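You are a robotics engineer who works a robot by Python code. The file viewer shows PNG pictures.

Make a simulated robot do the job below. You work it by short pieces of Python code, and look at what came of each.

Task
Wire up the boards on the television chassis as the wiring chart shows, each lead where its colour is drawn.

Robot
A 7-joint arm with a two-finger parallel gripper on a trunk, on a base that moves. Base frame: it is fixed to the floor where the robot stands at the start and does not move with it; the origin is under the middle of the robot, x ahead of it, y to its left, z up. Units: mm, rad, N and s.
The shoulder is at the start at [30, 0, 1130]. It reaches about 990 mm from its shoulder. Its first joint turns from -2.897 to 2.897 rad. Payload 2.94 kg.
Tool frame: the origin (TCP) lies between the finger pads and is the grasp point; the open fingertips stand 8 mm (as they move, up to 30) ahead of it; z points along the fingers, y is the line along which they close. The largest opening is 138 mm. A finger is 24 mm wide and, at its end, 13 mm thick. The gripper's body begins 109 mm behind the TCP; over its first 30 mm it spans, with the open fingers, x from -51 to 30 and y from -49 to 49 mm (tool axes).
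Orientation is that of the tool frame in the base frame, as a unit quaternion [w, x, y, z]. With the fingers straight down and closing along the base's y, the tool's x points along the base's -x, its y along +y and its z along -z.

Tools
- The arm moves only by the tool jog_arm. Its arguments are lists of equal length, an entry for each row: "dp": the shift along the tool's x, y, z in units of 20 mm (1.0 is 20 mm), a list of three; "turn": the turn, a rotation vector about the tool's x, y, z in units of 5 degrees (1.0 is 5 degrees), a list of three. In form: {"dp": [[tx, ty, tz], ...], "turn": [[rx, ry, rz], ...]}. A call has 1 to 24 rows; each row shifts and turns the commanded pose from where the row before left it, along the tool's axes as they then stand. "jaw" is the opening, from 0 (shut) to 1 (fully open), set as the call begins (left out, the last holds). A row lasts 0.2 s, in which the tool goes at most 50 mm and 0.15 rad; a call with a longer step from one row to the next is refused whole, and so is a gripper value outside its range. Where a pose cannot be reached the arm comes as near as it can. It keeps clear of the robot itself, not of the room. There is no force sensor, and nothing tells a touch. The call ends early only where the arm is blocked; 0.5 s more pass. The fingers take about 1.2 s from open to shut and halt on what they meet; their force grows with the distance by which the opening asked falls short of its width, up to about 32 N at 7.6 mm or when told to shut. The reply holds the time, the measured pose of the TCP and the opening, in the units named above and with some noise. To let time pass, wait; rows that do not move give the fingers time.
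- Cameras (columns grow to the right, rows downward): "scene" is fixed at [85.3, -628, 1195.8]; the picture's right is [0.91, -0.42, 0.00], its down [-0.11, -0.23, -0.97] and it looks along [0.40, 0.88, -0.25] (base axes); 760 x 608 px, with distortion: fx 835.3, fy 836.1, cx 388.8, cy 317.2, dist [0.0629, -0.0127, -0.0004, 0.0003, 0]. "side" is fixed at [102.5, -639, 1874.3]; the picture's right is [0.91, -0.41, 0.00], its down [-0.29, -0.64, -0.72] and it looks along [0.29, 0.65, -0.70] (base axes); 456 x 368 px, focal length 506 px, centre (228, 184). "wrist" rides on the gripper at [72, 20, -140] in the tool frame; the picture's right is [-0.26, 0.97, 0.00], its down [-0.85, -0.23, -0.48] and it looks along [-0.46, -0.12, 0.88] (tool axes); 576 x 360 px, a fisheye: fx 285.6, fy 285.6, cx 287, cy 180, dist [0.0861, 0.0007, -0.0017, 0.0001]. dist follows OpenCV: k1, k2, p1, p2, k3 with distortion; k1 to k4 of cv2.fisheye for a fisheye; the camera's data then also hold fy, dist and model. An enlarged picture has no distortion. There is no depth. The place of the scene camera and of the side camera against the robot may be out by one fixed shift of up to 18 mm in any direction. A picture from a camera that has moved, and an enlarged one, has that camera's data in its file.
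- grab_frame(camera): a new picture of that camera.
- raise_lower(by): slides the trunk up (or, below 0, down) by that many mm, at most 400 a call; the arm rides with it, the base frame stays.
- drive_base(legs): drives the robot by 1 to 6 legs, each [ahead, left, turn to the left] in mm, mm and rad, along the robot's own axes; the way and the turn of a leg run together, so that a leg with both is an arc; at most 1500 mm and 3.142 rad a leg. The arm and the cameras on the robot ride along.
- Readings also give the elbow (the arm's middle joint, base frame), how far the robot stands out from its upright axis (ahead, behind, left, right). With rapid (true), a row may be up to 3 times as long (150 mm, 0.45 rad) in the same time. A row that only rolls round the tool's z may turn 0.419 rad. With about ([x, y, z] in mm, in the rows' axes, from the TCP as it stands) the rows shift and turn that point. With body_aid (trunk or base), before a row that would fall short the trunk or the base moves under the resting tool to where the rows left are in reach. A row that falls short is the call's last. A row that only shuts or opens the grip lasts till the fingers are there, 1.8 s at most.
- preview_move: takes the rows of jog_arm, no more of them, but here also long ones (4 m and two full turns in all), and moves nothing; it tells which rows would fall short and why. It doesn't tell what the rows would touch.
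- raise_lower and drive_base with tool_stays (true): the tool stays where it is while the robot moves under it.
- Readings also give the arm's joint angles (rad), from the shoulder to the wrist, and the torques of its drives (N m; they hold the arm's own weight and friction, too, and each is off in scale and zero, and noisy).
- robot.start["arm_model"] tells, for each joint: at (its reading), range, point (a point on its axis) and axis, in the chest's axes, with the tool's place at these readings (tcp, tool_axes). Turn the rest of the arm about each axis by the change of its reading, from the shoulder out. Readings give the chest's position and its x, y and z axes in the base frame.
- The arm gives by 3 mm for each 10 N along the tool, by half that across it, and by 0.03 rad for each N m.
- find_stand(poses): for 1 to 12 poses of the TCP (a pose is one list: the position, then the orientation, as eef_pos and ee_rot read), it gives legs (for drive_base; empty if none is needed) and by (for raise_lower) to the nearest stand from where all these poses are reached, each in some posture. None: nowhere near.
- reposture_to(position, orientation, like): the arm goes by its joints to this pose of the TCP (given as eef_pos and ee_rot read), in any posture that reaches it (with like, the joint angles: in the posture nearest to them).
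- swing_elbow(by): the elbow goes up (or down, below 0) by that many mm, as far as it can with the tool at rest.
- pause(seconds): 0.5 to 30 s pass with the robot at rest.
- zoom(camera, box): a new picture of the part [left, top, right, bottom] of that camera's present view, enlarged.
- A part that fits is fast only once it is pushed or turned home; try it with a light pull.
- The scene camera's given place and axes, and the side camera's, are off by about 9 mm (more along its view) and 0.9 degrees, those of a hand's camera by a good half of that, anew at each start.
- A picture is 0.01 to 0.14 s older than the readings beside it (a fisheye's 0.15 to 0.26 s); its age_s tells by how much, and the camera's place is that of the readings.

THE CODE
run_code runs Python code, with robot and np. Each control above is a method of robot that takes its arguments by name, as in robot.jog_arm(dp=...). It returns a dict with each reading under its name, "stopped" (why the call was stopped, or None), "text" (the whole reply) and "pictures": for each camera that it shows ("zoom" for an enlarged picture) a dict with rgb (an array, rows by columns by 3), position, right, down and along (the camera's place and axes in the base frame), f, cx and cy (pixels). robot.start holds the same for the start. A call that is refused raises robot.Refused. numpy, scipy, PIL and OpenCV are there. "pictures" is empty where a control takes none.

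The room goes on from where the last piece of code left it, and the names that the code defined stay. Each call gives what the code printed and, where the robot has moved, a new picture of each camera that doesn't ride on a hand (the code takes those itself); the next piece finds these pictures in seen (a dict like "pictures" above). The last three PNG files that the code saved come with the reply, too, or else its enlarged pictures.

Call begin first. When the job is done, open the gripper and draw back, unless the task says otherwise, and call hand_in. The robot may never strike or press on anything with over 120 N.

Request:
begin()

```text
The code runs in /workdir/runs/start0.
time: 0.0
eef_pos: [423.7, -103.2, 1149.6]
ee_rot: [0.0, 0.0, 1.0, 0.0]
grip_width: 138.0
joint angles: [-0.143, 0.082, -0.424, 1.775, 0.035, 1.293, -0.288]
joint torques: [0.19, -6.21, 0.14, -9.9, -0.12, -0.06, 0.1]
elbow: [92.2, -3.9, 1487.3]
trunk travel left (down, up): [-350.0, 104.0]
robot x, y, heading: [1.3, -0.4, 0.0]
stands out: [475.0, 283.0, 283.0, 283.0]
chest position: [0.5, -0.8, 1128.4]
chest axes: [[1.0, 0.0, 0.0], [0.0, 1.0, 0.0], [0.0, 0.0, 1.0]]
at 0 s; pictures: scene, side
```

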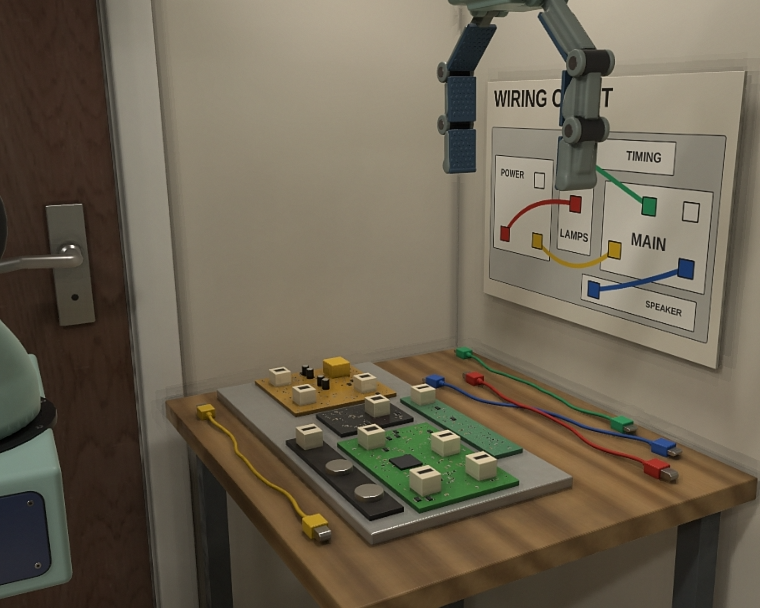

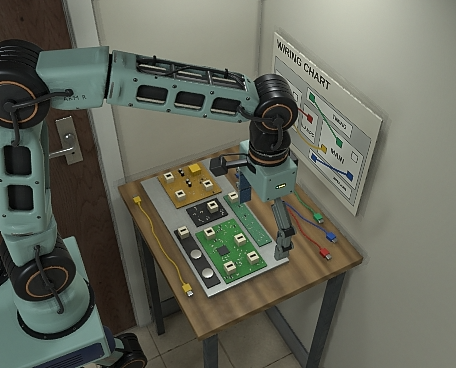

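```python
from PIL import Image
import cv2, json
print({k:(v if k not in('pictures',) else list(v)) for k,v in robot.start.items() if k!='text'})
def save(p,name): Image.fromarray(p['rgb']).save(name)
r=robot.zoom(camera='scene',box=[470,60,760,380]); save(r['pictures']['zoom'],'a.png')
print({k:v for k,v in r['pictures']['zoom'].items() if k!='rgb'}, r['pictures']['zoom']['rgb'].shape)
r=robot.zoom(camera='scene',box=[180,320,700,560]); save(r['pictures']['zoom'],'b.png')
r=robot.grab_frame(camera='wrist'); save(r['pictures']['wrist'],'c.png')
print({k:v for k,v in r['pictures']['wrist'].items() if k!='rgb'}); print(r['text'])
```

```text
{'stopped': None, 'time': 0.0, 'eef_pos': [423.7, -103.2, 1149.6], 'ee_rot': [0.0, 0.0, 1.0, 0.0], 'grip_width': 138.0, 'joint angles': [-0.143, 0.082, -0.424, 1.775, 0.035, 1.293, -0.288], 'joint torques': [0.19, -6.21, 0.14, -9.9, -0.12, -0.06, 0.1], 'elbow': [92.2, -3.9, 1487.3], 'trunk travel left (down, up)': [-350.0, 104.0], 'robot x, y, heading': [1.3, -0.4, 0.0], 'stands out': [475.0, 283.0, 283.0, 283.0], 'chest position': [0.5, -0.8, 1128.4], 'chest axes': [[1.0, 0.0, 0.0], [0.0, 1.0, 0.0], [0.0, 0.0, 1.0]], 'pictures': ['scene', 'wrist', 'side'], 'arm_model': {'at': [-0.14364, 0.08151, -0.42359, 1.7743, 0.03473, 1.29311, -0.28815], 'range': [[-2.86234, 2.86234], [-1.46608, 2.05949], [-2.56563, 2.56563], [0.03491, 2.56563], [-2.86234, 2.86234], [-2.00713, 2.00713], [-3.00197, 3.00197]], 'point': [[30.0, 0.0, -140.0], [30.0, 0.0, 0.0], [38.7, 1.3, 107.6], [91.8, -5.3, 356.3], [204.4, -37.4, 358.4], [423.8, -102.4, 293.2], [423.8, -102.4, 223.2]], 'axis': [[0.0, 0.0, -1.0], [-0.1432, 0.9897, 0.0], [0.0805, 0.0117, 0.9967], [0.2749, 0.9609, -0.0334], [0.9221, -0.2733, -0.274], [0.2842, 0.9588, 0.0], [0.0001, 0.0, -1.0]], 'slides':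 [False, False, False, False, False, False, False], 'tcp': [423.8, -102.4, 21.2], 'tool_axes': [[-1.0, 0.0, -0.0001], [0.0, 1.0, 0.0], [0.0001, 0.0, -1.0]]}}
{'position': array([  85.3, -628. , 1195.8]), 'right': array([ 0.9098, -0.4151,  0.    ]), 'down': array([-0.1052, -0.2306, -0.9674]), 'along': array([ 0.4015,  0.8801, -0.2534]), 'f': 1594.5, 'cx': 3.9, 'cy': 487.0, 'age_s': 0.086} (607, 760, 3)
{'position': array([ 350.5,  -83.2, 1291.7]), 'right': array([2.632e-01, 9.648e-01, 5.000e-04]), 'down': array([ 0.8485, -0.2318,  0.4759]), 'along': array([ 0.4592, -0.1248, -0.8795]), 'f': 285.6, 'cx': 287.0, 'cy': 180.0, 'fy': 285.6, 'dist': array([ 0.0861,  0.0007, -0.0017,  0.0001]), 'model': 'fisheye', 'age_s': 0.176}
taken
at 0 s; pictures: a.png, b.png, c.png
```

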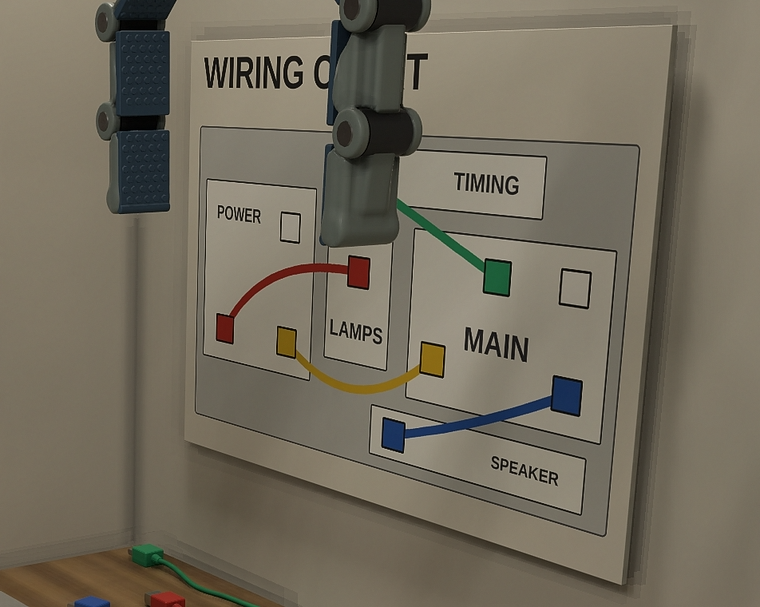

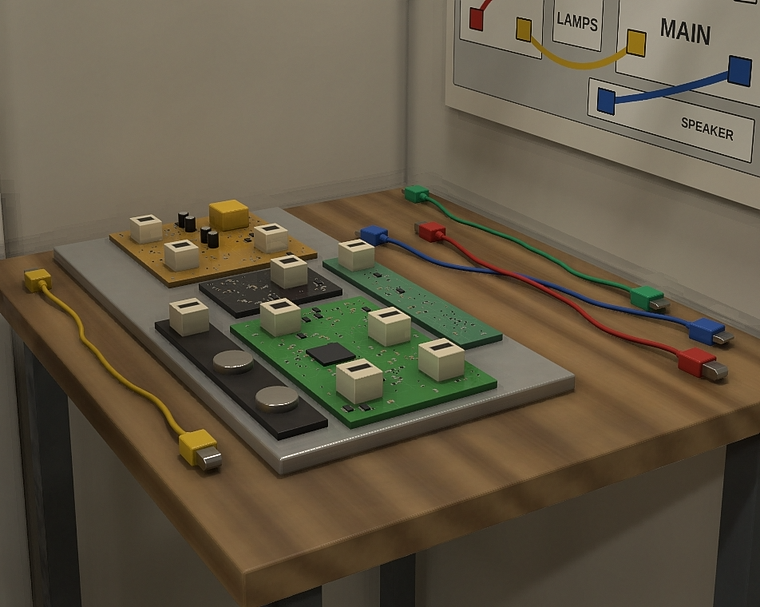

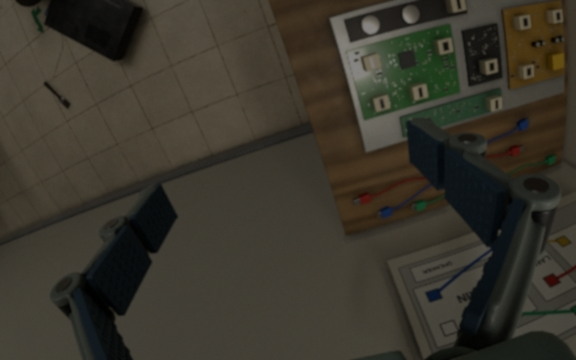

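```python
from scipy.spatial.transform import Rotation as Rot
def zm(cam,box,name):
    r=robot.zoom(camera=cam,box=box); p=r['pictures']['zoom']; save(p,name); return p
z1=zm('scene',[270,480,370,560],'a.png')
z2=zm('scene',[390,410,510,506],'b.png')
z3=zm('scene',[590,400,700,488],'c.png')
for k in ('scene','side','wrist'): print(k,{a:b for a,b in robot.start['pictures'][k].items() if a!='rgb'})
```

```text
scene {'position': array([  85.3, -628. , 1195.8]), 'right': array([ 0.9098, -0.4151,  0.    ]), 'down': array([-0.1052, -0.2306, -0.9674]), 'along': array([ 0.4015,  0.8801, -0.2534]), 'f': 835.3, 'cx': 388.8, 'cy': 317.2, 'fy': 836.1, 'dist': array([ 0.0629, -0.0127, -0.0004,  0.0003,  0.    ]), 'model': 'radial', 'age_s': 0.086}
side {'position': array([ 102.5, -639. , 1874.3]), 'right': array([ 0.9122, -0.4097,  0.    ]), 'down': array([-0.2853, -0.6354, -0.7176]), 'along': array([ 0.294 ,  0.6546, -0.6965]), 'f': 505.5, 'cx': 228.0, 'cy': 184.0, 'age_s': 0.086}
wrist {'position': array([ 350.5,  -83.2, 1291.7]), 'right': array([2.632e-01, 9.648e-01, 5.000e-04]), 'down': array([ 0.8485, -0.2318,  0.4759]), 'along': array([ 0.4592, -0.1248, -0.8795]), 'f': 285.6, 'cx': 287.0, 'cy': 180.0, 'fy': 285.6, 'dist': array([ 0.0861,  0.0007, -0.0017,  0.0001]), 'model': 'fisheye', 'age_s': 0.176}
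at 0 s; pictures: a.png, b.png, c.png
```

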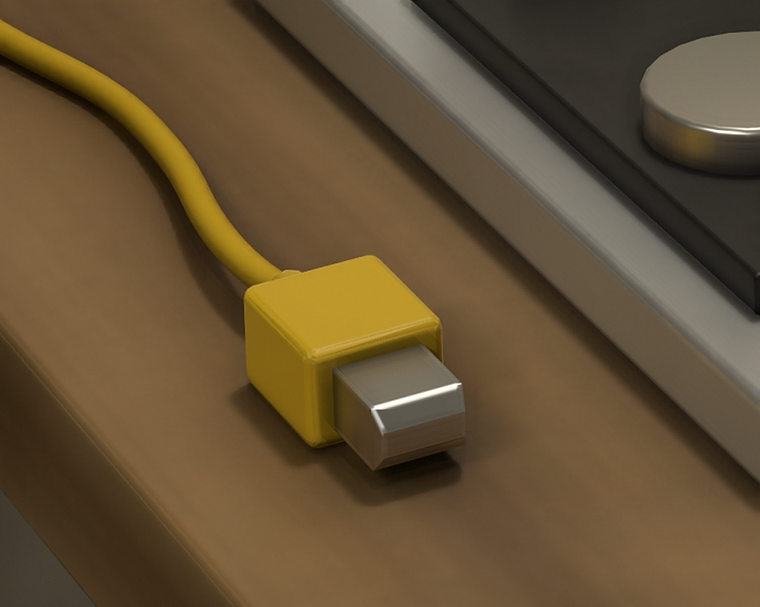

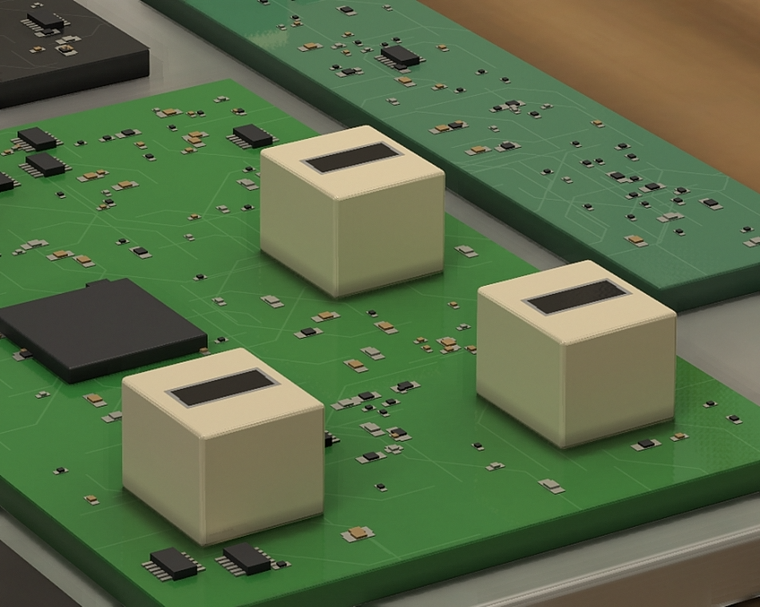

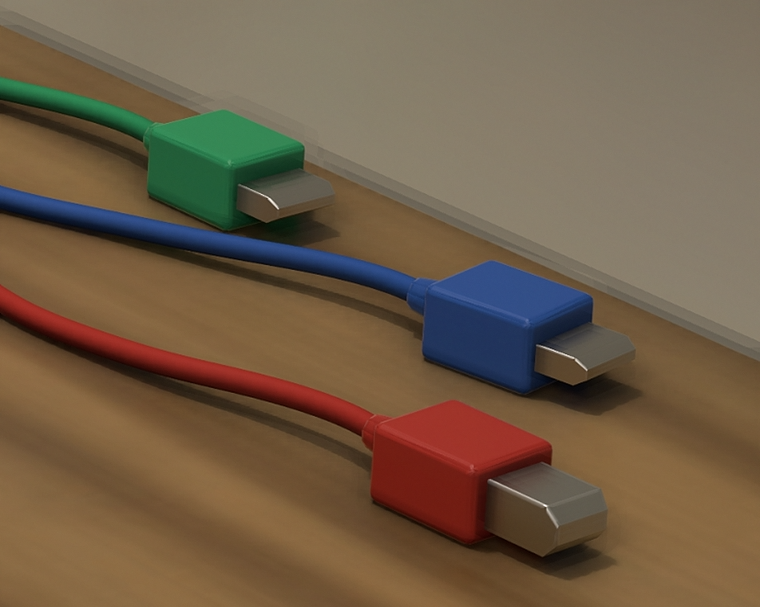

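```python
def ray(p,uv):
    uv=np.atleast_2d(np.array(uv,float))
    K=np.array([[p['f'],0,p['cx']],[0,p.get('fy',p['f']),p['cy']],[0,0,1.]])
    m=p.get('model')
    if m=='fisheye':
        n=cv2.fisheye.undistortPoints(uv[:,None,:].copy(),K,np.array(p['dist'],float))[:,0]
    elif m=='radial':
        n=cv2.undistortPoints(uv[:,None,:].copy(),K,np.array(p['dist'],float))[:,0]
    else:
        n=np.c_[(uv[:,0]-p['cx'])/p['f'],(uv[:,1]-p['cy'])/p.get('fy',p['f'])]
    d=n[:,:1]*p['right']+n[:,1:]*p['down']+p['along']
    return d/np.linalg.norm(d,axis=1,keepdims=True)
def proj(p,X):
    X=np.atleast_2d(np.array(X,float))-p['position']
    c=np.c_[X@p['right'],X@p['down'],X@p['along']]
    K=np.array([[p['f'],0,p['cx']],[0,p.get('fy',p['f']),p['cy']],[0,0,1.]])
    m=p.get('model')
    if m=='fisheye':
        return cv2.fisheye.projectPoints(c[:,None,:].copy(),np.zeros(3),np.zeros(3),K,np.array(p['dist'],float))[0][:,0]
    if m=='radial':
        return cv2.projectPoints(c[:,None,:].copy(),np.zeros(3),np.zeros(3),K,np.array(p['dist'],float))[0][:,0]
    return np.c_[c[:,0]/c[:,2]*K[0,0]+K[0,2],c[:,1]/c[:,2]*K[1,1]+K[1,2]]
def onz(p,uv,z):
    d=ray(p,uv); t=(z-p['position'][2])/d[:,2]; return p['position']+d*t[:,None]
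def tri(*obs):
    A=np.zeros((3,3));b=np.zeros(3);L=[]
    for p,uv in obs:
        d=ray(p,uv)[0];M=np.eye(3)-np.outer(d,d);A+=M;b+=M@p['position'];L.append((M,p['position']))
    X=np.linalg.solve(A,b)
    return X,[round(float(np.linalg.norm(M@(X-o))),1) for M,o in L]
np.set_printoptions(precision=2,suppress=True,linewidth=160)
s1=zm('side',[110,130,370,340],'a.png')
s2=zm('scene',[240,340,480,470],'b.png')
s3=zm('side',[260,20,400,220],'c.png')
```

```text
at 0 s; pictures: a.png, b.png, c.png
```

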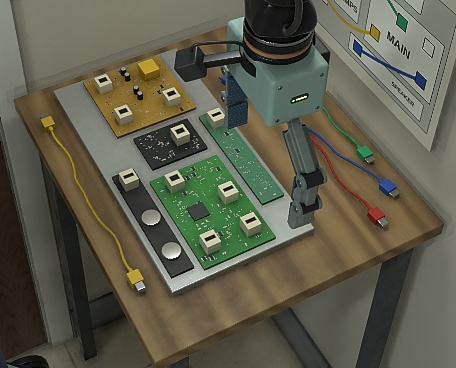

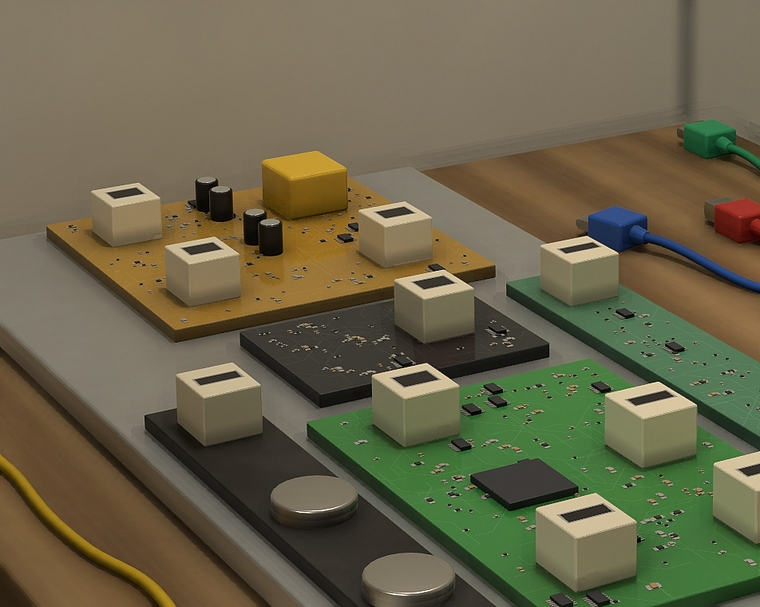

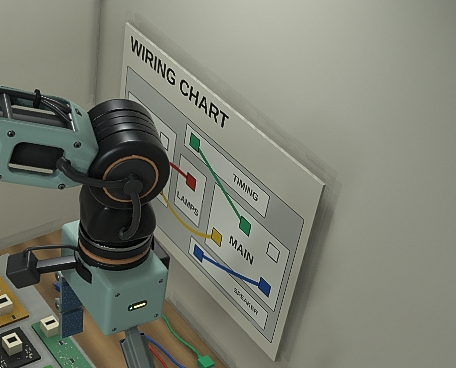

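```python
S=robot.start['pictures']['scene'];W0=robot.start['pictures']['wrist'];SD=robot.start['pictures']['side']
obs={'P_red':((s2,(125,193)),(s1,(103,78))),'P_yel':((s2,(202,248)),(s1,(123,110))),'P_empty':((s2,(395,212)),(s1,(172,92))),
'L_red':((s2,(434,281)),(s1,(181,131))),'T_green':((s2,(579,248)),(s1,(216,114))),'S_blue':((s2,(218,378)),(s1,(129,175))),
'M_yel':((s2,(415,379)),(s1,(175,177))),'M_green':((s2,(650,396)),(s1,(229,188))),'M_blue':((s2,(586,513)),(s1,(210,237))),
'M_empty':((z2,(575,297)),(s1,(251,220))),
'yel_near':((z1,(342,305)),(s1,(135,277))),'red_near':((z3,(461,435)),(s1,(376,213))),'blue_near':((z3,(509,291)),(s1,(387,186))),'green_near':((z3,(226,137)),(s1,(366,151))),
'yel_far':((S,(205,409)),(s1,(47,121))),
'tab_near':((S,(329,606)),(s1,(156,365))),'tab_right':((S,(757,481)),(s1,(443,227))),'tab_left':((S,(166,401)),(s1,(14,98))),
'chassis_near':((S,(374,534)),(s1,(172,291))),
}
for k,o in obs.items(): print(k,*tri(*o))
print('wrist')
for k,uv in {'M_blue':(373,62),'M_empty':(381,103),'M_green':(419,91),'M_yel':(446,45),'L_red':(491,66),'T_green':(497,104)}.items():
    print(k,*tri(obs[k][0],(W0,uv)))
print(tri((S,(745,71)),(s3,(324,184))),tri((S,(718,367)),(s3,(277,360))),tri((S,(488,81)),(s3,(127,22))))
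```

```text
P_red [403.54 454.89 826.5 ] [6.5, 6.5]
P_yel [407.67 363.93 829.47] [7.2, 7.2]
P_empty [496.99 368.35 831.38] [6.5, 6.5]
L_red [474.19 275.18 834.72] [6.5, 6.5]
T_green [542.27 285.69 835.3 ] [7.5, 7.5]
S_blue [366.57 226.06 830.19] [7.2, 7.2]
M_yel [428.93 190.72 832.6 ] [7.1, 7.1]
M_green [493.38 132.86 837.13] [7.0, 7.0]
M_blue [431.14  62.16 835.11] [8.2, 8.2]
M_empty [496.81  63.35 838.13] [7.6, 7.6]
yel_near [313.73  61.76 807.45] [8.3, 8.3]
red_near [679.42   8.63 820.8 ] [7.9, 7.9]
blue_near [721.72  45.24 822.96] [7.9, 7.9]
green_near [732.4  125.35 818.61] [6.6, 6.6]
yel_far [290.25 424.11 797.07] [6.8, 6.8]
tab_near [284.01 -74.74 806.4 ] [1.5, 1.5]
tab_right [761.3  -48.44 810.25] [7.2, 7.2]
tab_left [255.87 517.78 781.98] [6.4, 6.4]
chassis_near [354.27  18.07 806.14] [9.8, 9.8]
wrist
M_blue [421.86  32.72 848.73] [3.0, 3.0]
M_empty [486.88  35.12 850.45] [1.4, 1.4]
M_green [481.64 101.28 850.4 ] [2.2, 2.2]
M_yel [418.45 157.99 846.67] [3.9, 3.9]
L_red [464.4  243.22 846.84] [2.7, 2.7]
T_green [534.85 258.03 844.71] [1.6, 1.6]
(array([ 763.23,   19.63, 1218.37]), [2.8, 2.8]) (array([765.29,  18.48, 913.03]), [5.9, 5.9]) (array([ 738.66,  462.58, 1218.03]), [1.8, 1.8])
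at 0 s; pictures: none, as the robot has not moved
```

```python
def q2R(q): return Rot.from_quat([q[1],q[2],q[3],q[0]]).as_matrix()
def R2q(R):
    q=Rot.from_matrix(R).as_quat(); return [q[3],q[0],q[1],q[2]]
last=dict(robot.start)
def cur(): return np.array(last['eef_pos'],float),q2R(last['ee_rot'])
def mkrows(p0,R0,p1,R1,step=30.,astep=0.12,nmin=1):
    rv=Rot.from_matrix(R0.T@R1).as_rotvec()
    n=int(max(nmin,np.ceil(np.linalg.norm(p1-p0)/step),np.ceil(np.linalg.norm(rv)/astep)))
    dp=[];tn=[];R=R0.copy();dR=Rot.from_rotvec(rv/n).as_matrix()
    for i in range(n):
        dp.append((R.T@((p1-p0)/n)/20).tolist()); tn.append((np.degrees(rv/n)/5).tolist()); R=R@dR
    return dp,tn
def upd(r):
    global last
    last=r
    if r.get('stopped'): print('STOPPED',r['stopped'])
    return r
def goto(p,R=None,jaw=None,step=30.,astep=0.12,nmin=1,verbose=True):
    p0,R0=cur(); p=np.array(p,float); R=R0 if R is None else R
    dp,tn=mkrows(p0,R0,p,R,step,astep,nmin)
    for i in range(0,len(dp),24):
        kw={} if jaw is None else {'jaw':jaw}
        r=upd(robot.jog_arm(dp=dp[i:i+24],turn=tn[i:i+24],**kw))
        if r.get('stopped'): break
    p1,R1=cur()
    if verbose: print('at',p1,'err',p1-p,'rot err deg',np.degrees(Rot.from_matrix(R1@R.T).as_rotvec()),'w',r['grip_width'],'t',r['time'])
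    return r
R0=q2R([0,0,1,0])
r=goto([440,150,1120],R0)
print(r['text']); print(list(r['pictures']))
r=robot.grab_frame(camera='wrist'); print(list(r)); save(r['pictures']['wrist'],'a.png')
```

```text
at [ 441.5  151.9 1121.2] err [1.5 1.9 1.2] rot err deg [-0.23  0.    0.  ] w 138.0 t 2.3
time: 2.3
eef_pos: [441.5, 151.9, 1121.2]
ee_rot: [0.0, 0.0, 1.0, -0.002]
grip_width: 138.0
joint angles: [-0.471, 0.176, -0.133, 1.738, 0.021, 1.23, 0.335]
joint torques: [0.88, -7.85, -0.26, -9.65, -0.07, -0.15, 0.04]
elbow: [115.8, 40.8, 1479.5]
joints allow a turn about the tool's z of: [2.793, -3.316]
trunk travel left (down, up): [-350.0, 104.0]
robot x, y, heading: [1.3, -0.4, 0.0]
stands out: [491.0, 283.0, 283.0, 283.0]
chest position: [0.4, -1.0, 1128.4]
chest axes: [[1.0, 0.0, 0.0001], [0.0, 1.0, 0.0002], [-0.0001, -0.0002, 1.0]]
[]
['stopped', 'text', 'taken', 'pictures']
at 2 s; pictures: scene, side, a.png
```

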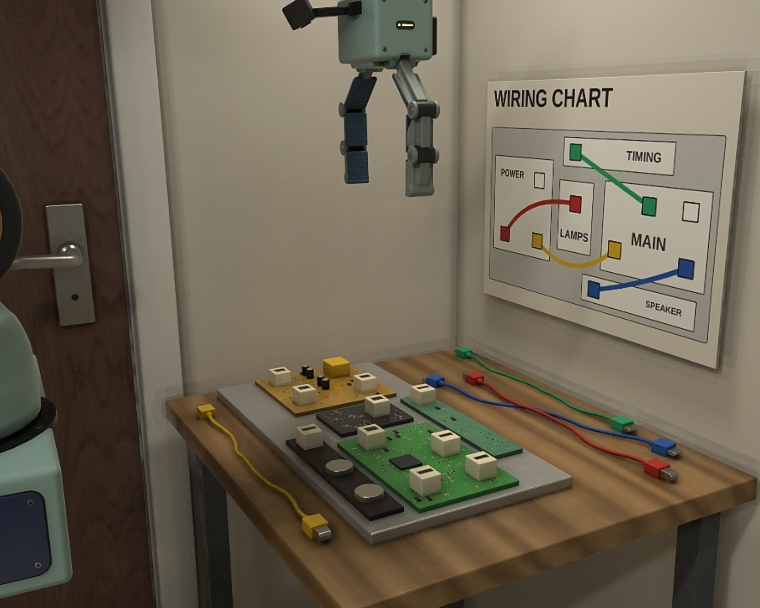

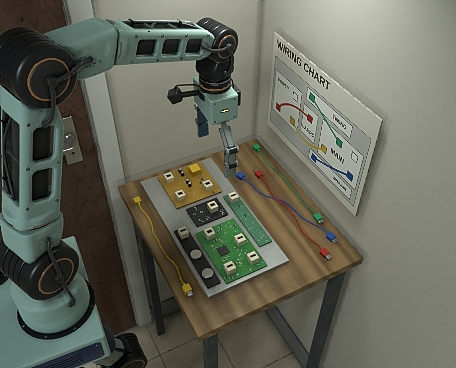

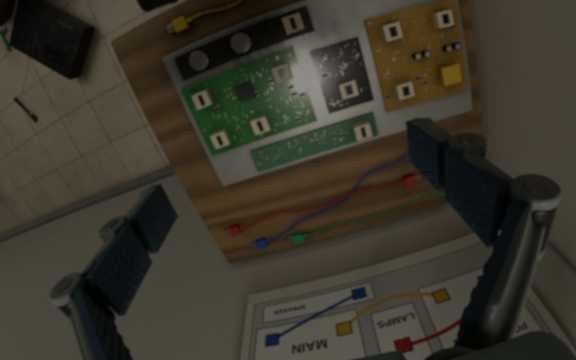

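```python
r=goto([450,150,960],R0)
for i in range(5):
    r=upd(robot.pause(seconds=0.5)); print(r['eef_pos'],r['ee_rot'],r['joint angles'],r['joint torques'],r['chest position'])
g=robot.grab_frame(camera='wrist')['pictures']['wrist']; save(g,'a.png')
print({k:v for k,v in g.items() if k!='rgb'})
uv=proj(g,[482,101,850])[0]; print(uv)
p=zm('wrist',[uv[0]-48,uv[1]-30,uv[0]+48,uv[1]+30],'b.png')
print({k:v for k,v in p.items() if k!='rgb'},p['rgb'].shape)
p=zm('wrist',[144,0,432,180],'c.png')
print({k:v for k,v in p.items() if k!='rgb'},p['rgb'].shape)
```

```text
at [446.3 151.1 958.6] err [-3.7  1.1 -1.4] rot err deg [0.   0.11 0.  ] w 138.0 t 4.0
[446.3, 151.3, 958.9] [0.0, 0.0, 1.0, 0.0] [-0.44, 0.391, -0.112, 1.951, 0.059, 0.803, 0.295] [0.43, -9.52, -0.44, -7.73, -0.14, -0.04, 0.07] [0.5, -0.8, 1128.4]
[446.3, 151.3, 959.0] [0.0, 0.0, 1.0, 0.0] [-0.44, 0.391, -0.112, 1.951, 0.059, 0.803, 0.295] [0.33, -9.09, -0.21, -7.94, -0.13, -0.05, 0.05] [0.5, -0.8, 1128.4]
[446.3, 151.3, 959.0] [0.0, 0.0, 1.0, 0.0] [-0.44, 0.391, -0.112, 1.951, 0.059, 0.803, 0.295] [0.52, -9.08, -0.32, -7.72, -0.13, -0.04, 0.12] [0.5, -0.8, 1128.4]
[446.3, 151.3, 959.0] [0.0, 0.0, 1.0, 0.0] [-0.44, 0.391, -0.112, 1.951, 0.059, 0.803, 0.295] [0.46, -9.21, -0.21, -7.94, -0.16, -0.05, 0.07] [0.5, -0.8, 1128.4]
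[446.3, 151.3, 959.0] [0.0, 0.0, 1.0, 0.0] [-0.44, 0.391, -0.112, 1.951, 0.059, 0.803, 0.295] [0.41, -9.18, -0.46, -8.03, -0.14, -0.04, 0.08] [0.5, -0.8, 1128.4]
{'position': array([ 373.6,  171.3, 1098.3]), 'right': array([ 0.26,  0.97, -0.  ]), 'down': array([ 0.85, -0.23,  0.47]), 'along': array([ 0.46, -0.13, -0.88]), 'f': 285.6, 'cx': 287.0, 'cy': 180.0, 'fy': 285.6, 'dist': array([ 0.09,  0.  , -0.  ,  0.  ]), 'model': 'fisheye', 'age_s': 0.191}
[246.89 170.04]
{'position': array([ 373.6,  171.3, 1098.3]), 'right': array([ 0.26,  0.97, -0.  ]), 'down': array([ 0.85, -0.23,  0.47]), 'along': array([ 0.46, -0.13, -0.88]), 'f': 1667.8, 'cx': 529.6, 'cy': 348.2, 'age_s': 0.191} (576, 576, 3)
{'position': array([ 373.6,  171.3, 1098.3]), 'right': array([ 0.26,  0.97, -0.  ]), 'down': array([ 0.85, -0.23,  0.47]), 'along': array([ 0.46, -0.13, -0.88]), 'f': 477.1, 'cx': 285.5, 'cy': 467.9, 'age_s': 0.191} (576, 576, 3)
at 7 s; pictures: scene, side, a.png, b.png, c.png
```

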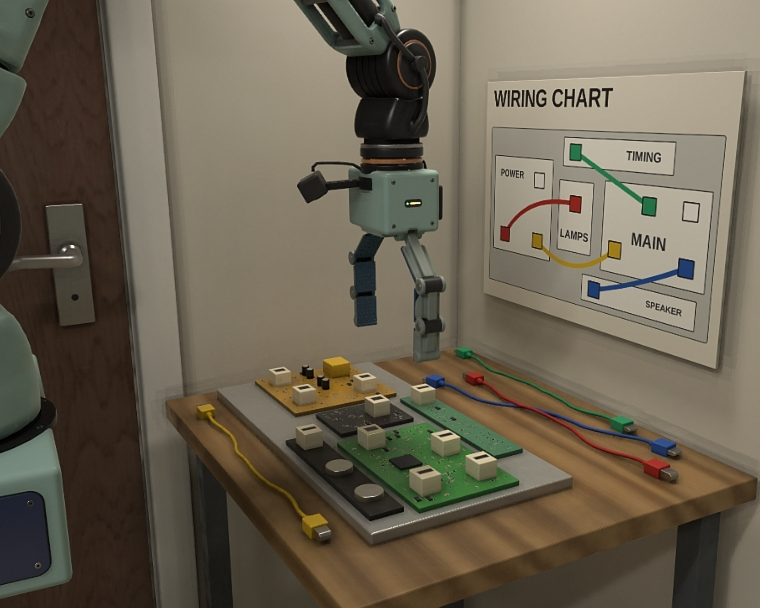

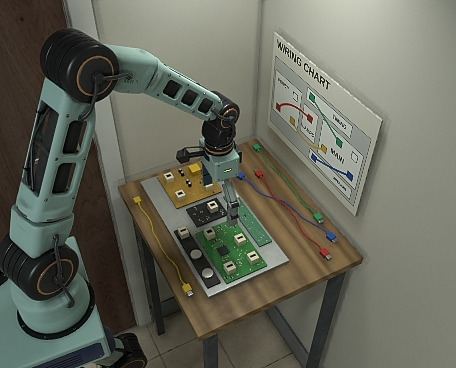

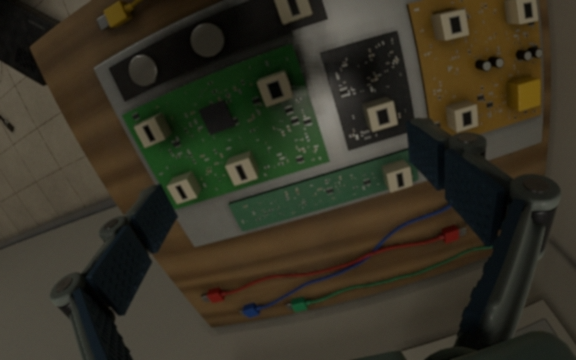

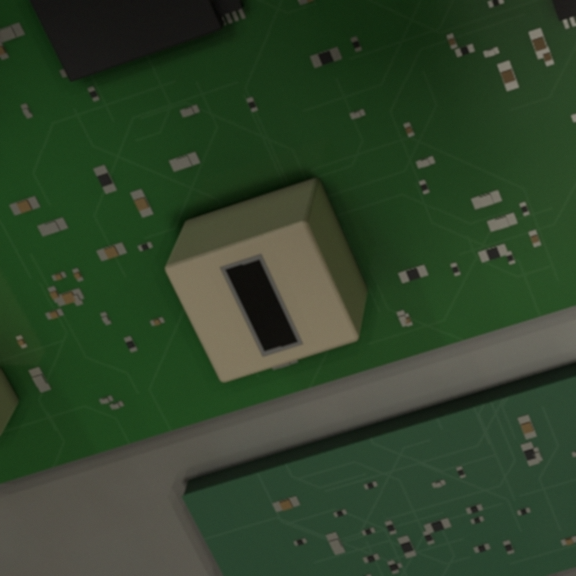

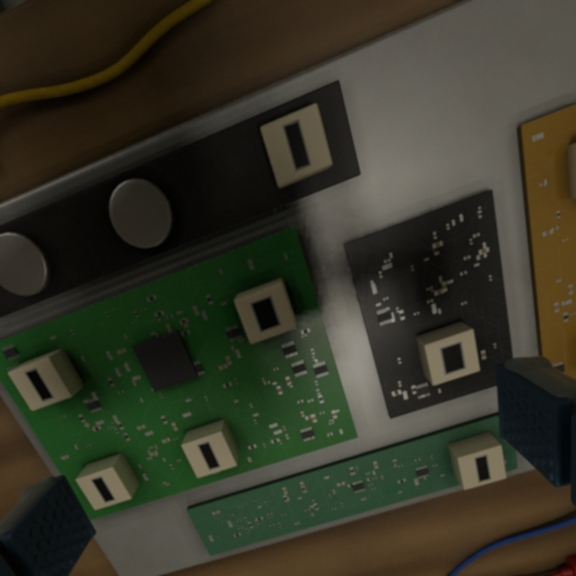

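```python
for d in ([0,0,0],[0,0,0],[0.05,0,0],[0.05,0,0],[0.05,0,0],[-0.05,0,0],[-0.05,0,0],[-0.05,0,0],[0,0.05,0],[0,-0.05,0],[0,0,0.05],[0,0,-0.05]):
    r=upd(robot.jog_arm(dp=[d],turn=[[0,0,0]])); print(d,r['eef_pos'],r['ee_rot'],r['time'])
SOCK={'M_blue':[421.9,32.7,849],'M_empty':[486.9,35.1,849],'M_green':[481.6,101.3,849],'M_yel':[418.5,158,849],'L_red':[464.4,243.2,849],'T_green':[534.9,258,849],
'S_blue':[357,193,849],'P_red':[394,421,849],'P_yel':[398,331,849],'P_empty':[487,336,849]}
def zoomat(cam,g,X,half):
    uv=proj(g,X)[0]; H,Wd=g['rgb'].shape[:2]
    if not(5<uv[0]<Wd-5 and 5<uv[1]<H-5): return None
    hx=half; hy=half if cam=='wrist' else half*0.8
    cx=np.clip(uv[0],hx,Wd-hx); cy=np.clip(uv[1],hy,H-hy)
    return robot.zoom(camera=cam,box=[float(cx-hx),float(cy-hy),float(cx+hx),float(cy+hy)])['pictures']['zoom']
def findslot(p,X,tol=25):
    X=np.array(X,float)
    uv=proj(p,X)[0]; dist=np.linalg.norm(X-p['position']); s=p['f']/dist
    cosv=abs((X-p['position'])[2])/dist
    gr=cv2.GaussianBlur(p['rgb'].astype(np.float32).mean(2),(0,0),0.8)
    best=None
    for th in (45,60,80,100):
        m=(gr<th).astype(np.uint8)
        n,lab,st,cen=cv2.connectedComponentsWithStats(m)
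        for i in range(1,n):
            a=st[i,4]/s/s/cosv
            if not(35<a<260): continue
            if np.linalg.norm(cen[i]-uv)/s>tol: continue
            mi=(lab==i).astype(np.uint8)
            k1=max(1,int(1.8*s*cosv));k2=max(2,int(3*s*cosv))
            ring=cv2.dilate(mi,np.ones((2*k2+1,2*k2+1),np.uint8))-cv2.dilate(mi,np.ones((2*k1+1,2*k1+1),np.uint8))
            c=p['rgb'][ring>0].astype(float)
            md=np.median(c,0)
            if not(md[0]>md[1]>md[2] and md[2]>0.55*md[0] and md[0]>70): continue
            if np.percentile(c.mean(1),5)<0.65*md.mean(): continue
            inner=np.median(gr[mi>0]); t2=inner+0.3*(md.mean()-inner)
            m2=((gr<t2)&(cv2.dilate(mi,np.ones((2*k1+1,2*k1+1),np.uint8))>0))
            ys,xs=np.nonzero(m2)
            if xs.min()==0 or ys.min()==0 or xs.max()==gr.shape[1]-1 or ys.max()==gr.shape[0]-1: continue
            c2=np.array([xs.mean(),ys.mean()]); sc=np.linalg.norm(c2-uv)
            if best is None or sc<best[0]-1: best=(sc,c2,m2)
    return best
def strip(p): return {k:v for k,v in p.items() if k!='rgb'}
CAL=[]
def collect(cam='wrist',half=30,names=None,show=None):
    g=robot.grab_frame(camera=cam)['pictures'][cam]; ims=[]
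    for k in (names or SOCK):
        p=zoomat(cam,g,SOCK[k],half)
        if p is None: continue
        b=findslot(p,SOCK[k]); im=p['rgb'].copy()
        if b is not None:
            CAL.append(dict(cam=cam,name=k,p=strip(p),uv=b[1],mask=b[2],pose=cur(),q=list(last['joint angles'])))
            cv2.circle(im,tuple(int(round(v)) for v in b[1]),5,(255,0,0),-1)
            print(k,onz(p,b[1],SOCK[k][2])[0],end='; ')
        cv2.putText(im,k,(5,40),0,1.3,(255,255,0),2); ims.append(cv2.resize(im,(240,240)))
    print()
    if show and ims:
        while len(ims)%5: ims.append(np.zeros((240,240,3),np.uint8))
        Image.fromarray(np.vstack([np.hstack(ims[i:i+5]) for i in range(0,len(ims),5)])).save(show)
collect('wrist',30,show='a.png')
```

```text
[0, 0, 0] [446.3, 151.3, 959.0] [0.0, 0.0, 1.0, 0.0] 6.8
[0, 0, 0] [446.3, 151.3, 959.0] [0.0, 0.0, 1.0, 0.0] 7.1
[0.05, 0, 0] [446.4, 150.2, 958.6] [0.0, 0.0, 1.0, 0.0] 7.6
[0.05, 0, 0] [446.2, 149.5, 959.3] [0.0, 0.0, 1.0, 0.0] 8.0
[0.05, 0, 0] [445.2, 150.6, 960.7] [0.0, 0.0, 1.0, 0.0] 8.5
[-0.05, 0, 0] [446.2, 149.7, 959.9] [0.0, 0.0, 1.0, 0.0] 8.9
[-0.05, 0, 0] [446.4, 149.0, 958.3] [0.0, 0.0, 1.0, 0.0] 9.3
[-0.05, 0, 0] [449.0, 149.0, 960.9] [0.0, 0.0, 1.0, 0.0] 9.9
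[0, 0.05, 0] [447.6, 150.6, 959.3] [0.0, 0.0, 1.0, 0.0] 10.5
[0, -0.05, 0] [450.2, 148.3, 959.3] [0.0, 0.0, 1.0, 0.0] 11.0
[0, 0, 0.05] [448.4, 149.0, 959.6] [0.0, 0.0, 1.0, 0.0] 11.4
[0, 0, -0.05] [448.7, 148.9, 958.8] [0.0, 0.0, 1.0, 0.0] 12.0
M_blue [419.77  19.6  849.  ]; M_empty [489.76  24.05 849.  ]; M_green [484.86  94.05 849.  ]; L_red [464.1  238.16 849.  ]; T_green [535.75 248.49 849.  ];
at 12 s; pictures: scene, side, a.png
```

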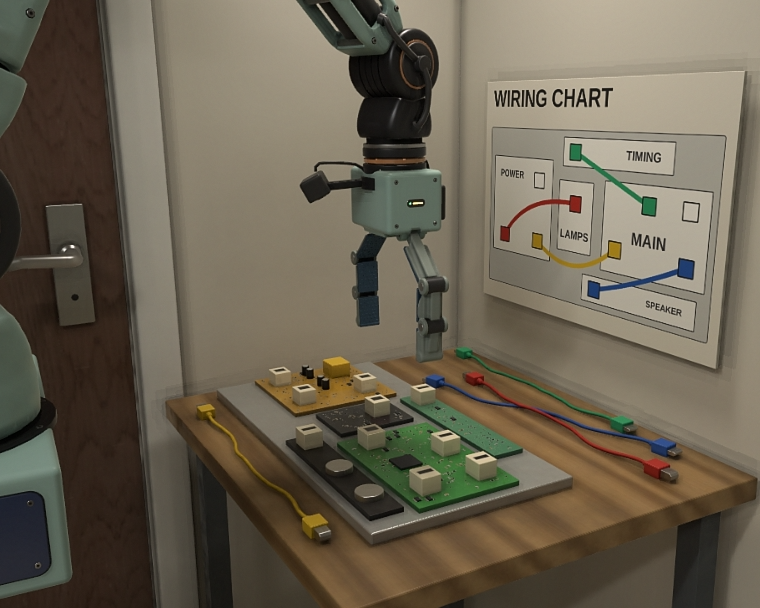

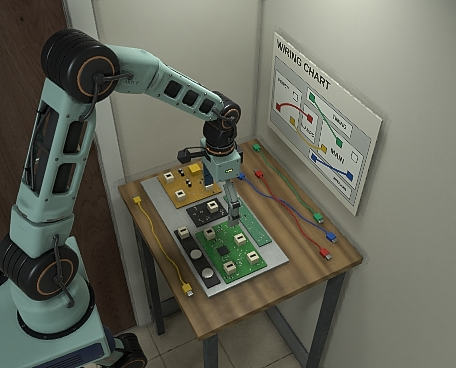

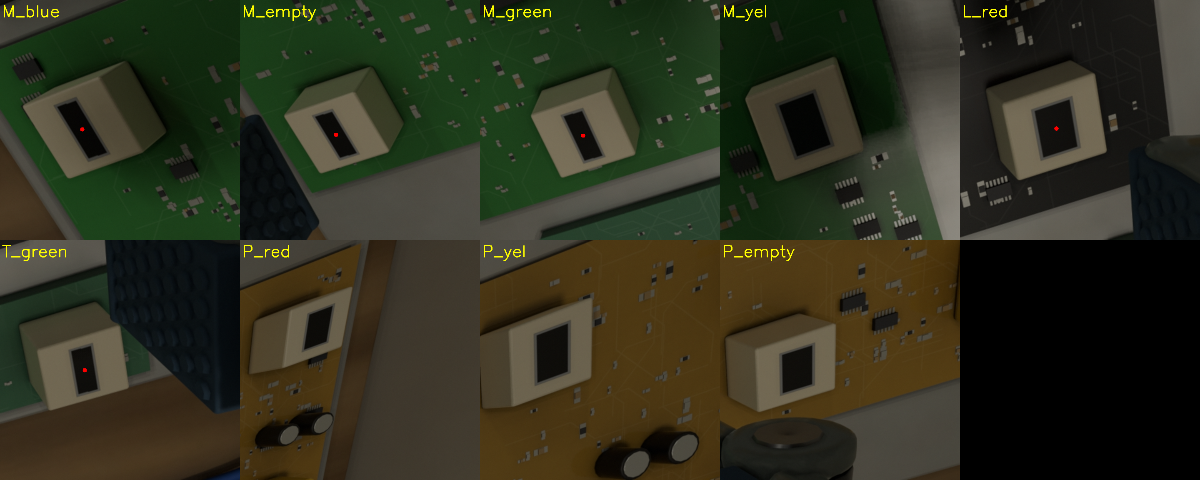

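```python
CMD=[np.array([448.5,148.6,959.2]),R0.copy()]
def jog(dp,tn,jaw=None):
    kw={} if jaw is None else {'jaw':jaw}
    r=upd(robot.jog_arm(dp=dp,turn=tn,**kw))
    if r.get('stopped') or 'short' in r['text']:
        print(r['text']); CMD[0],CMD[1]=cur(); r['bad']=True
    else:
        for d,t in zip(dp,tn):
            CMD[0]=CMD[0]+CMD[1]@(np.array(d)*20); CMD[1]=CMD[1]@Rot.from_rotvec(np.radians(np.array(t)*5)).as_matrix()
    return r
def goto(p,R=None,jaw=None,step=30.,astep=0.12,nmin=1,verbose=True):
    p0,R0_=CMD; p=np.array(p,float); R=R0_ if R is None else R
    dp,tn=mkrows(p0,R0_,p,R,step,astep,nmin)
    for i in range(0,len(dp),24):
        r=jog(dp[i:i+24],tn[i:i+24],jaw)
        if r.get('bad'): break
    p1,R1=cur()
    if verbose: print('at',p1,'err',p1-p,'rot err deg',np.degrees(Rot.from_matrix(R1@R.T).as_rotvec()),'w',r['grip_width'],'t',r['time'],'q',np.array(r['joint angles']))
    return r
def findslot(p,X,tol=25):
    X=np.array(X,float)
    uv=proj(p,X)[0]; dist=np.linalg.norm(X-p['position']); s=p['f']/dist
    cosv=abs((X-p['position'])[2])/dist
    gr=cv2.GaussianBlur(p['rgb'].astype(np.float32).mean(2),(0,0),0.8)
    best=None
    for th in (18,25,33,45,60,80,100):
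        m=(gr<th).astype(np.uint8)
        n,lab,st,cen=cv2.connectedComponentsWithStats(m)
        for i in range(1,n):
            a=st[i,4]/s/s/cosv
            if not(35<a<500): continue
            if np.linalg.norm(cen[i]-uv)/s>tol: continue
            mi=(lab==i).astype(np.uint8)
            k1=max(1,int(1.5*s*cosv));k2=max(2,int(2.5*s*cosv))
            ring=cv2.dilate(mi,np.ones((2*k2+1,2*k2+1),np.uint8))-cv2.dilate(mi,np.ones((2*k1+1,2*k1+1),np.uint8))
            c=p['rgb'][ring>0].astype(float)
            md=np.median(c,0)
            if not(md[0]>md[1]>md[2] and md[2]>0.55*md[0] and md[0]>40): continue
            if np.percentile(c.mean(1),5)<0.65*md.mean(): continue
            inner=np.median(gr[mi>0]); t2=inner+0.3*(md.mean()-inner)
            if inner>0.5*md.mean(): continue
            m2=((gr<t2)&(cv2.dilate(mi,np.ones((2*k1+1,2*k1+1),np.uint8))>0))
            ys,xs=np.nonzero(m2)
            if xs.min()==0 or ys.min()==0 or xs.max()==gr.shape[1]-1 or ys.max()==gr.shape[0]-1: continue
            c2=np.array([xs.mean(),ys.mean()]); sc=np.linalg.norm(c2-uv)
            if best is None or sc<best[0]-1: best=(sc,c2,m2)
    return best
def Rz(a): return Rot.from_euler('z',a,degrees=True).as_matrix()
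def Rx(a): return Rot.from_euler('x',a,degrees=True).as_matrix()
def Ry(a): return Rot.from_euler('y',a,degrees=True).as_matrix()
CAL=[]
collect('wrist',30)
goto([400,290,960],R0); collect('wrist',30,show='a.png')
goto([400,80,960],R0); collect('wrist',30)
goto([450,150,980],Rz(60)@R0); collect('wrist',30,show='b.png')
goto([450,220,980],Rz(90)@R0); collect('wrist',30,show='c.png')
```

```text
M_blue [419.77  19.6  849.  ]; M_empty [489.75  24.05 849.  ]; M_green [484.86  94.05 849.  ]; M_yel [416.35 148.84 849.  ]; L_red [464.1  238.16 849.  ]; T_green [535.75 248.48 849.  ]; P_yel [393.93 318.97 849.  ]; P_empty [484.95 325.51 849.  ]; 
at [399.7 291.6 958.6] err [-0.3  1.6 -1.4] rot err deg [-0.23  0.   -0.11] w 138.0 t 13.4 q [-0.74  0.45 -0.09  1.85  0.05  0.84  0.63]
L_red [468.89 228.09 849.  ]; T_green [540.85 238.27 849.  ]; S_blue [356.16 172.16 849.  ]; P_yel [397.74 309.9  849.  ]; P_empty [489.81 315.82 849.  ]; 
at [399.4  81.1 962. ] err [-0.6  1.1  2. ] rot err deg [ 0.57 -0.11  0.23] w 138.0 t 15.1 q [-0.37  0.24 -0.17  2.17  0.07  0.73  0.14]
M_blue [423.25  19.11 849.  ]; M_empty [493.3  23.8 849. ]; M_green [488.26  93.66 849.  ]; M_yel [419.62 148.14 849.  ]; S_blue [354.73 181.07 849.  ]; P_yel [396.74 317.79 849.  ]; P_empty [487.77 324.55 849.  ]; 
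at [449.2 151.6 981.7] err [-0.8  1.6  1.7] rot err deg [ 0.16 -0.04  0.36] w 138.0 t 17.4 q [-0.3   0.36  0.05  1.93 -0.02  0.86 -0.69]
M_empty [492.7   26.85 849.  ]; M_green [487.67  96.21 849.  ]; M_yel [419.37 150.19 849.  ]; L_red [466.64 239.74 849.  ]; T_green [538.1  250.59 849.  ]; S_blue [354.65 182.95 849.  ]; P_red [389.97 406.22 849.  ]; P_yel [396.22 320.49 849.  ]; P_empty [487.25 327.58 849.  ]; 
at [449.8 219.9 980.4] err [-0.2 -0.1  0.4] rot err deg [ 0.16 -0.    0.32] w 138.0 t 18.9 q [-0.33  0.43  0.19  1.82 -0.1   0.9  -1.01]
M_yel [418.42 145.66 849.  ]; L_red [465.69 235.2  849.  ]; T_green [537.18 246.03 849.  ]; S_blue [353.97 178.48 849.  ]; P_red [388.79 402.56 849.  ]; P_yel [395.2  316.24 849.  ]; P_empty [486.37 323.33 849.  ];
at 19 s; pictures: scene, side, a.png, b.png, c.png
```

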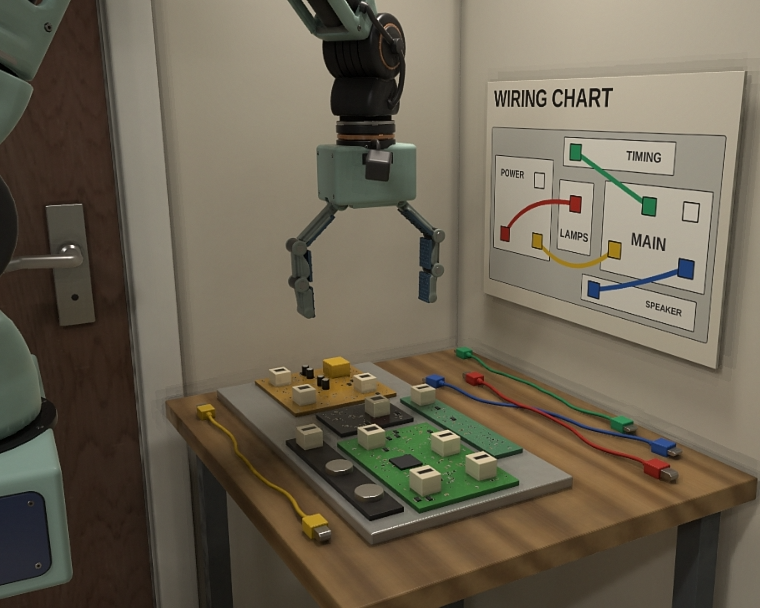

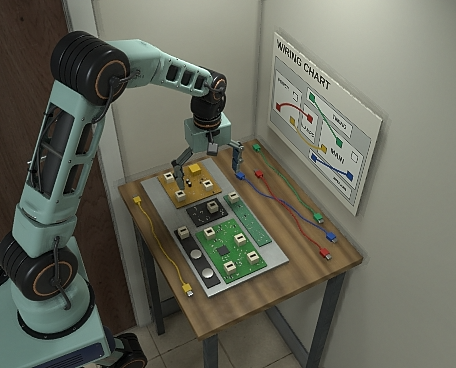

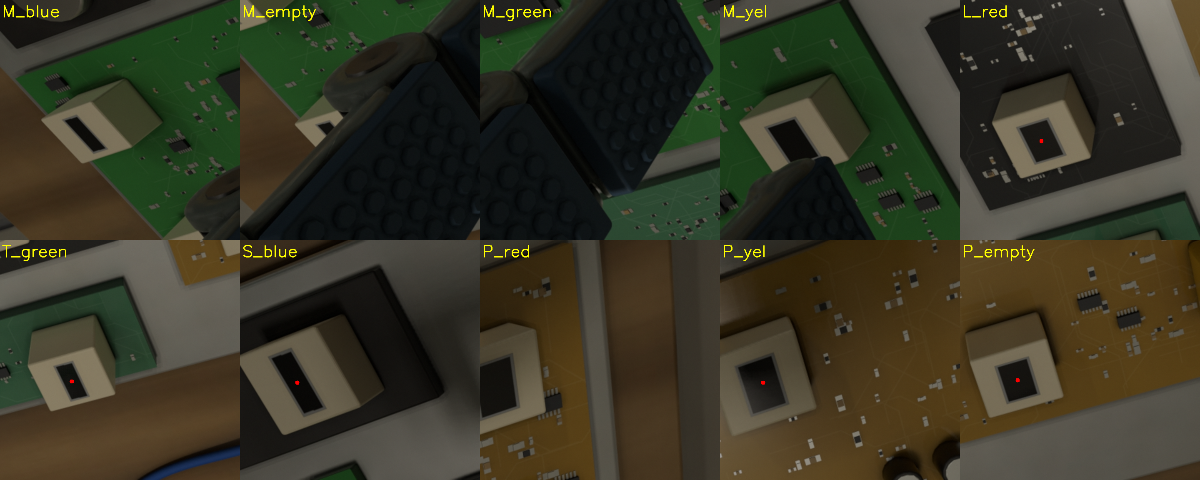

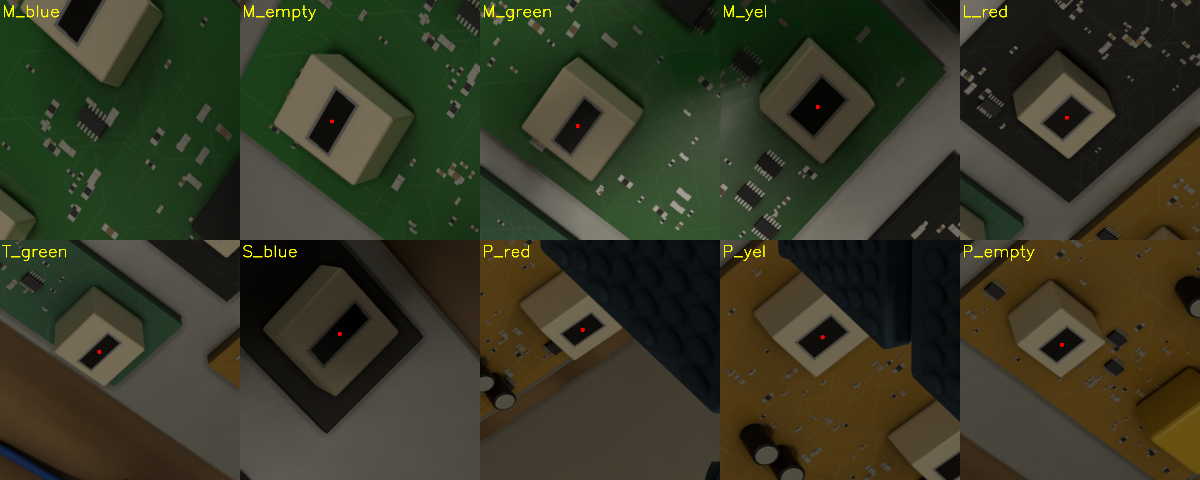

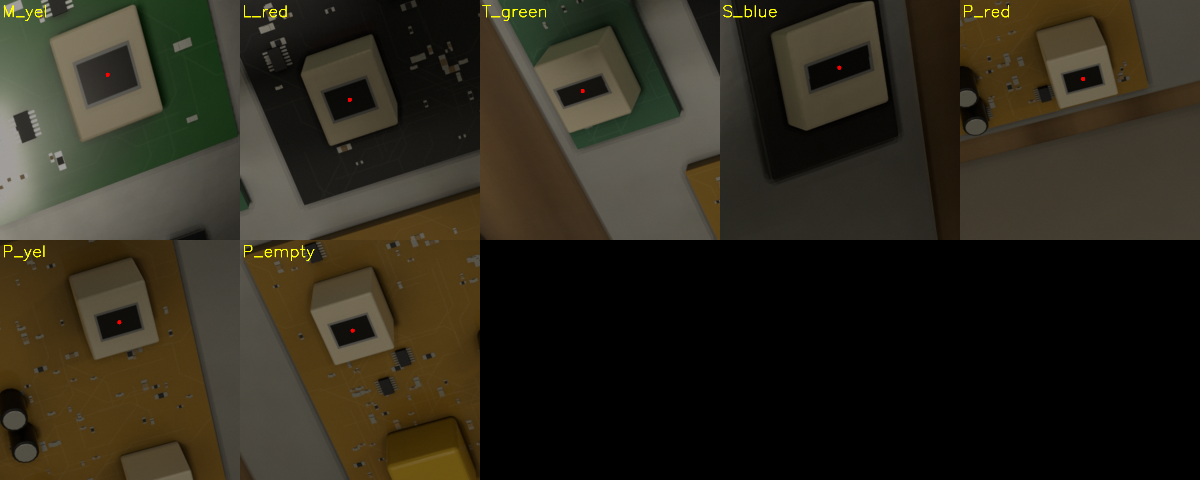

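```python
SOCK={'M_blue':[422,20,849],'M_empty':[492,25,849],'M_green':[487,94,849],'M_yel':[418.5,148,849],'L_red':[466,237,849],'T_green':[537,248,849],
'S_blue':[354.5,180,849],'P_red':[389,404,849],'P_yel':[396,318,849],'P_empty':[487,325,849]}
RA=Rz(90)@R0; RB=Rz(-90)@R0
goto([450,60,940],RA); collect('wrist',30)
goto([450,100,950],Rx(35)@RA); collect('wrist',30); 
g=robot.grab_frame(camera='wrist')['pictures']['wrist']; save(g,'a.png')
goto([440,280,950],Rx(35)@RA); collect('wrist',30)
goto([440,200,960],Rx(-35)@RA); collect('wrist',30)
g=robot.grab_frame(camera='wrist')['pictures']['wrist']; save(g,'b.png')
print(CMD[1])
```

```text
at [450.5  58.  942.5] err [ 0.5 -2.   2.5] rot err deg [0.57 0.08 0.  ] w 138.0 t 20.6 q [-0.04  0.38  0.1   2.03 -0.04  0.73 -1.4 ]
M_blue [423.38  28.88 849.  ]; M_empty [493.55  33.73 849.  ]; M_green [488.74 103.94 849.  ]; M_yel [419.95 158.76 849.  ]; L_red [468.1  249.44 849.  ]; T_green [540.38 260.3  849.  ]; S_blue [354.83 192.15 849.  ]; P_red [391.38 418.5  849.  ]; P_yel [397.3  331.52 849.  ]; P_empty [489.34 338.51 849.  ]; 
at [451.5 100.7 951.1] err [1.5 0.7 1.1] rot err deg [ 0.15 -0.13  0.13] w 138.0 t 22.2 q [ 0.48  0.5   0.42  2.05  0.6   0.79 -2.14]
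M_green [488.2 102.5 849. ]; M_yel [419.43 157.6  849.  ]; L_red [467.79 250.63 849.  ]; T_green [540.94 262.46 849.  ]; S_blue [354.14 191.18 849.  ]; P_red [389.79 426.11 849.  ]; P_yel [396.16 334.94 849.  ]; P_empty [489.51 343.14 849.  ]; 
at [441.9 281.8 950.2] err [1.9 1.8 0.2] rot err deg [ 0.15 -0.08 -0.02] w 138.0 t 24.0 q [ 0.12  0.52  0.5   2.03  0.69  0.55 -1.85]
L_red [468.69 232.23 849.  ]; T_green [541.08 242.77 849.  ]; P_red [392.3  402.19 849.  ]; P_yel [398.04 314.81 849.  ]; P_empty [490.34 321.3  849.  ]; 
at [441.4 200.7 961.6] err [1.4 0.7 1.6] rot err deg [-0.08 -0.05 -0.15] w 138.0 t 26.6 q [-0.79  0.69 -0.11  1.59 -0.4   1.3  -0.68]
M_blue [425.43  15.33 849.  ]; M_empty [495.51  20.17 849.  ]; M_green [490.63  90.34 849.  ]; M_yel [421.85 145.19 849.  ]; T_green [541.4  245.45 849.  ]; S_blue [356.77 178.57 849.  ]; P_yel [399.19 316.66 849.  ]; P_empty [490.62 322.99 849.  ]; 
[[-0.   -1.    0.  ]
 [-0.82  0.   -0.57]
 [ 0.57 -0.   -0.82]]
at 27 s; pictures: scene, side, a.png, b.png
```

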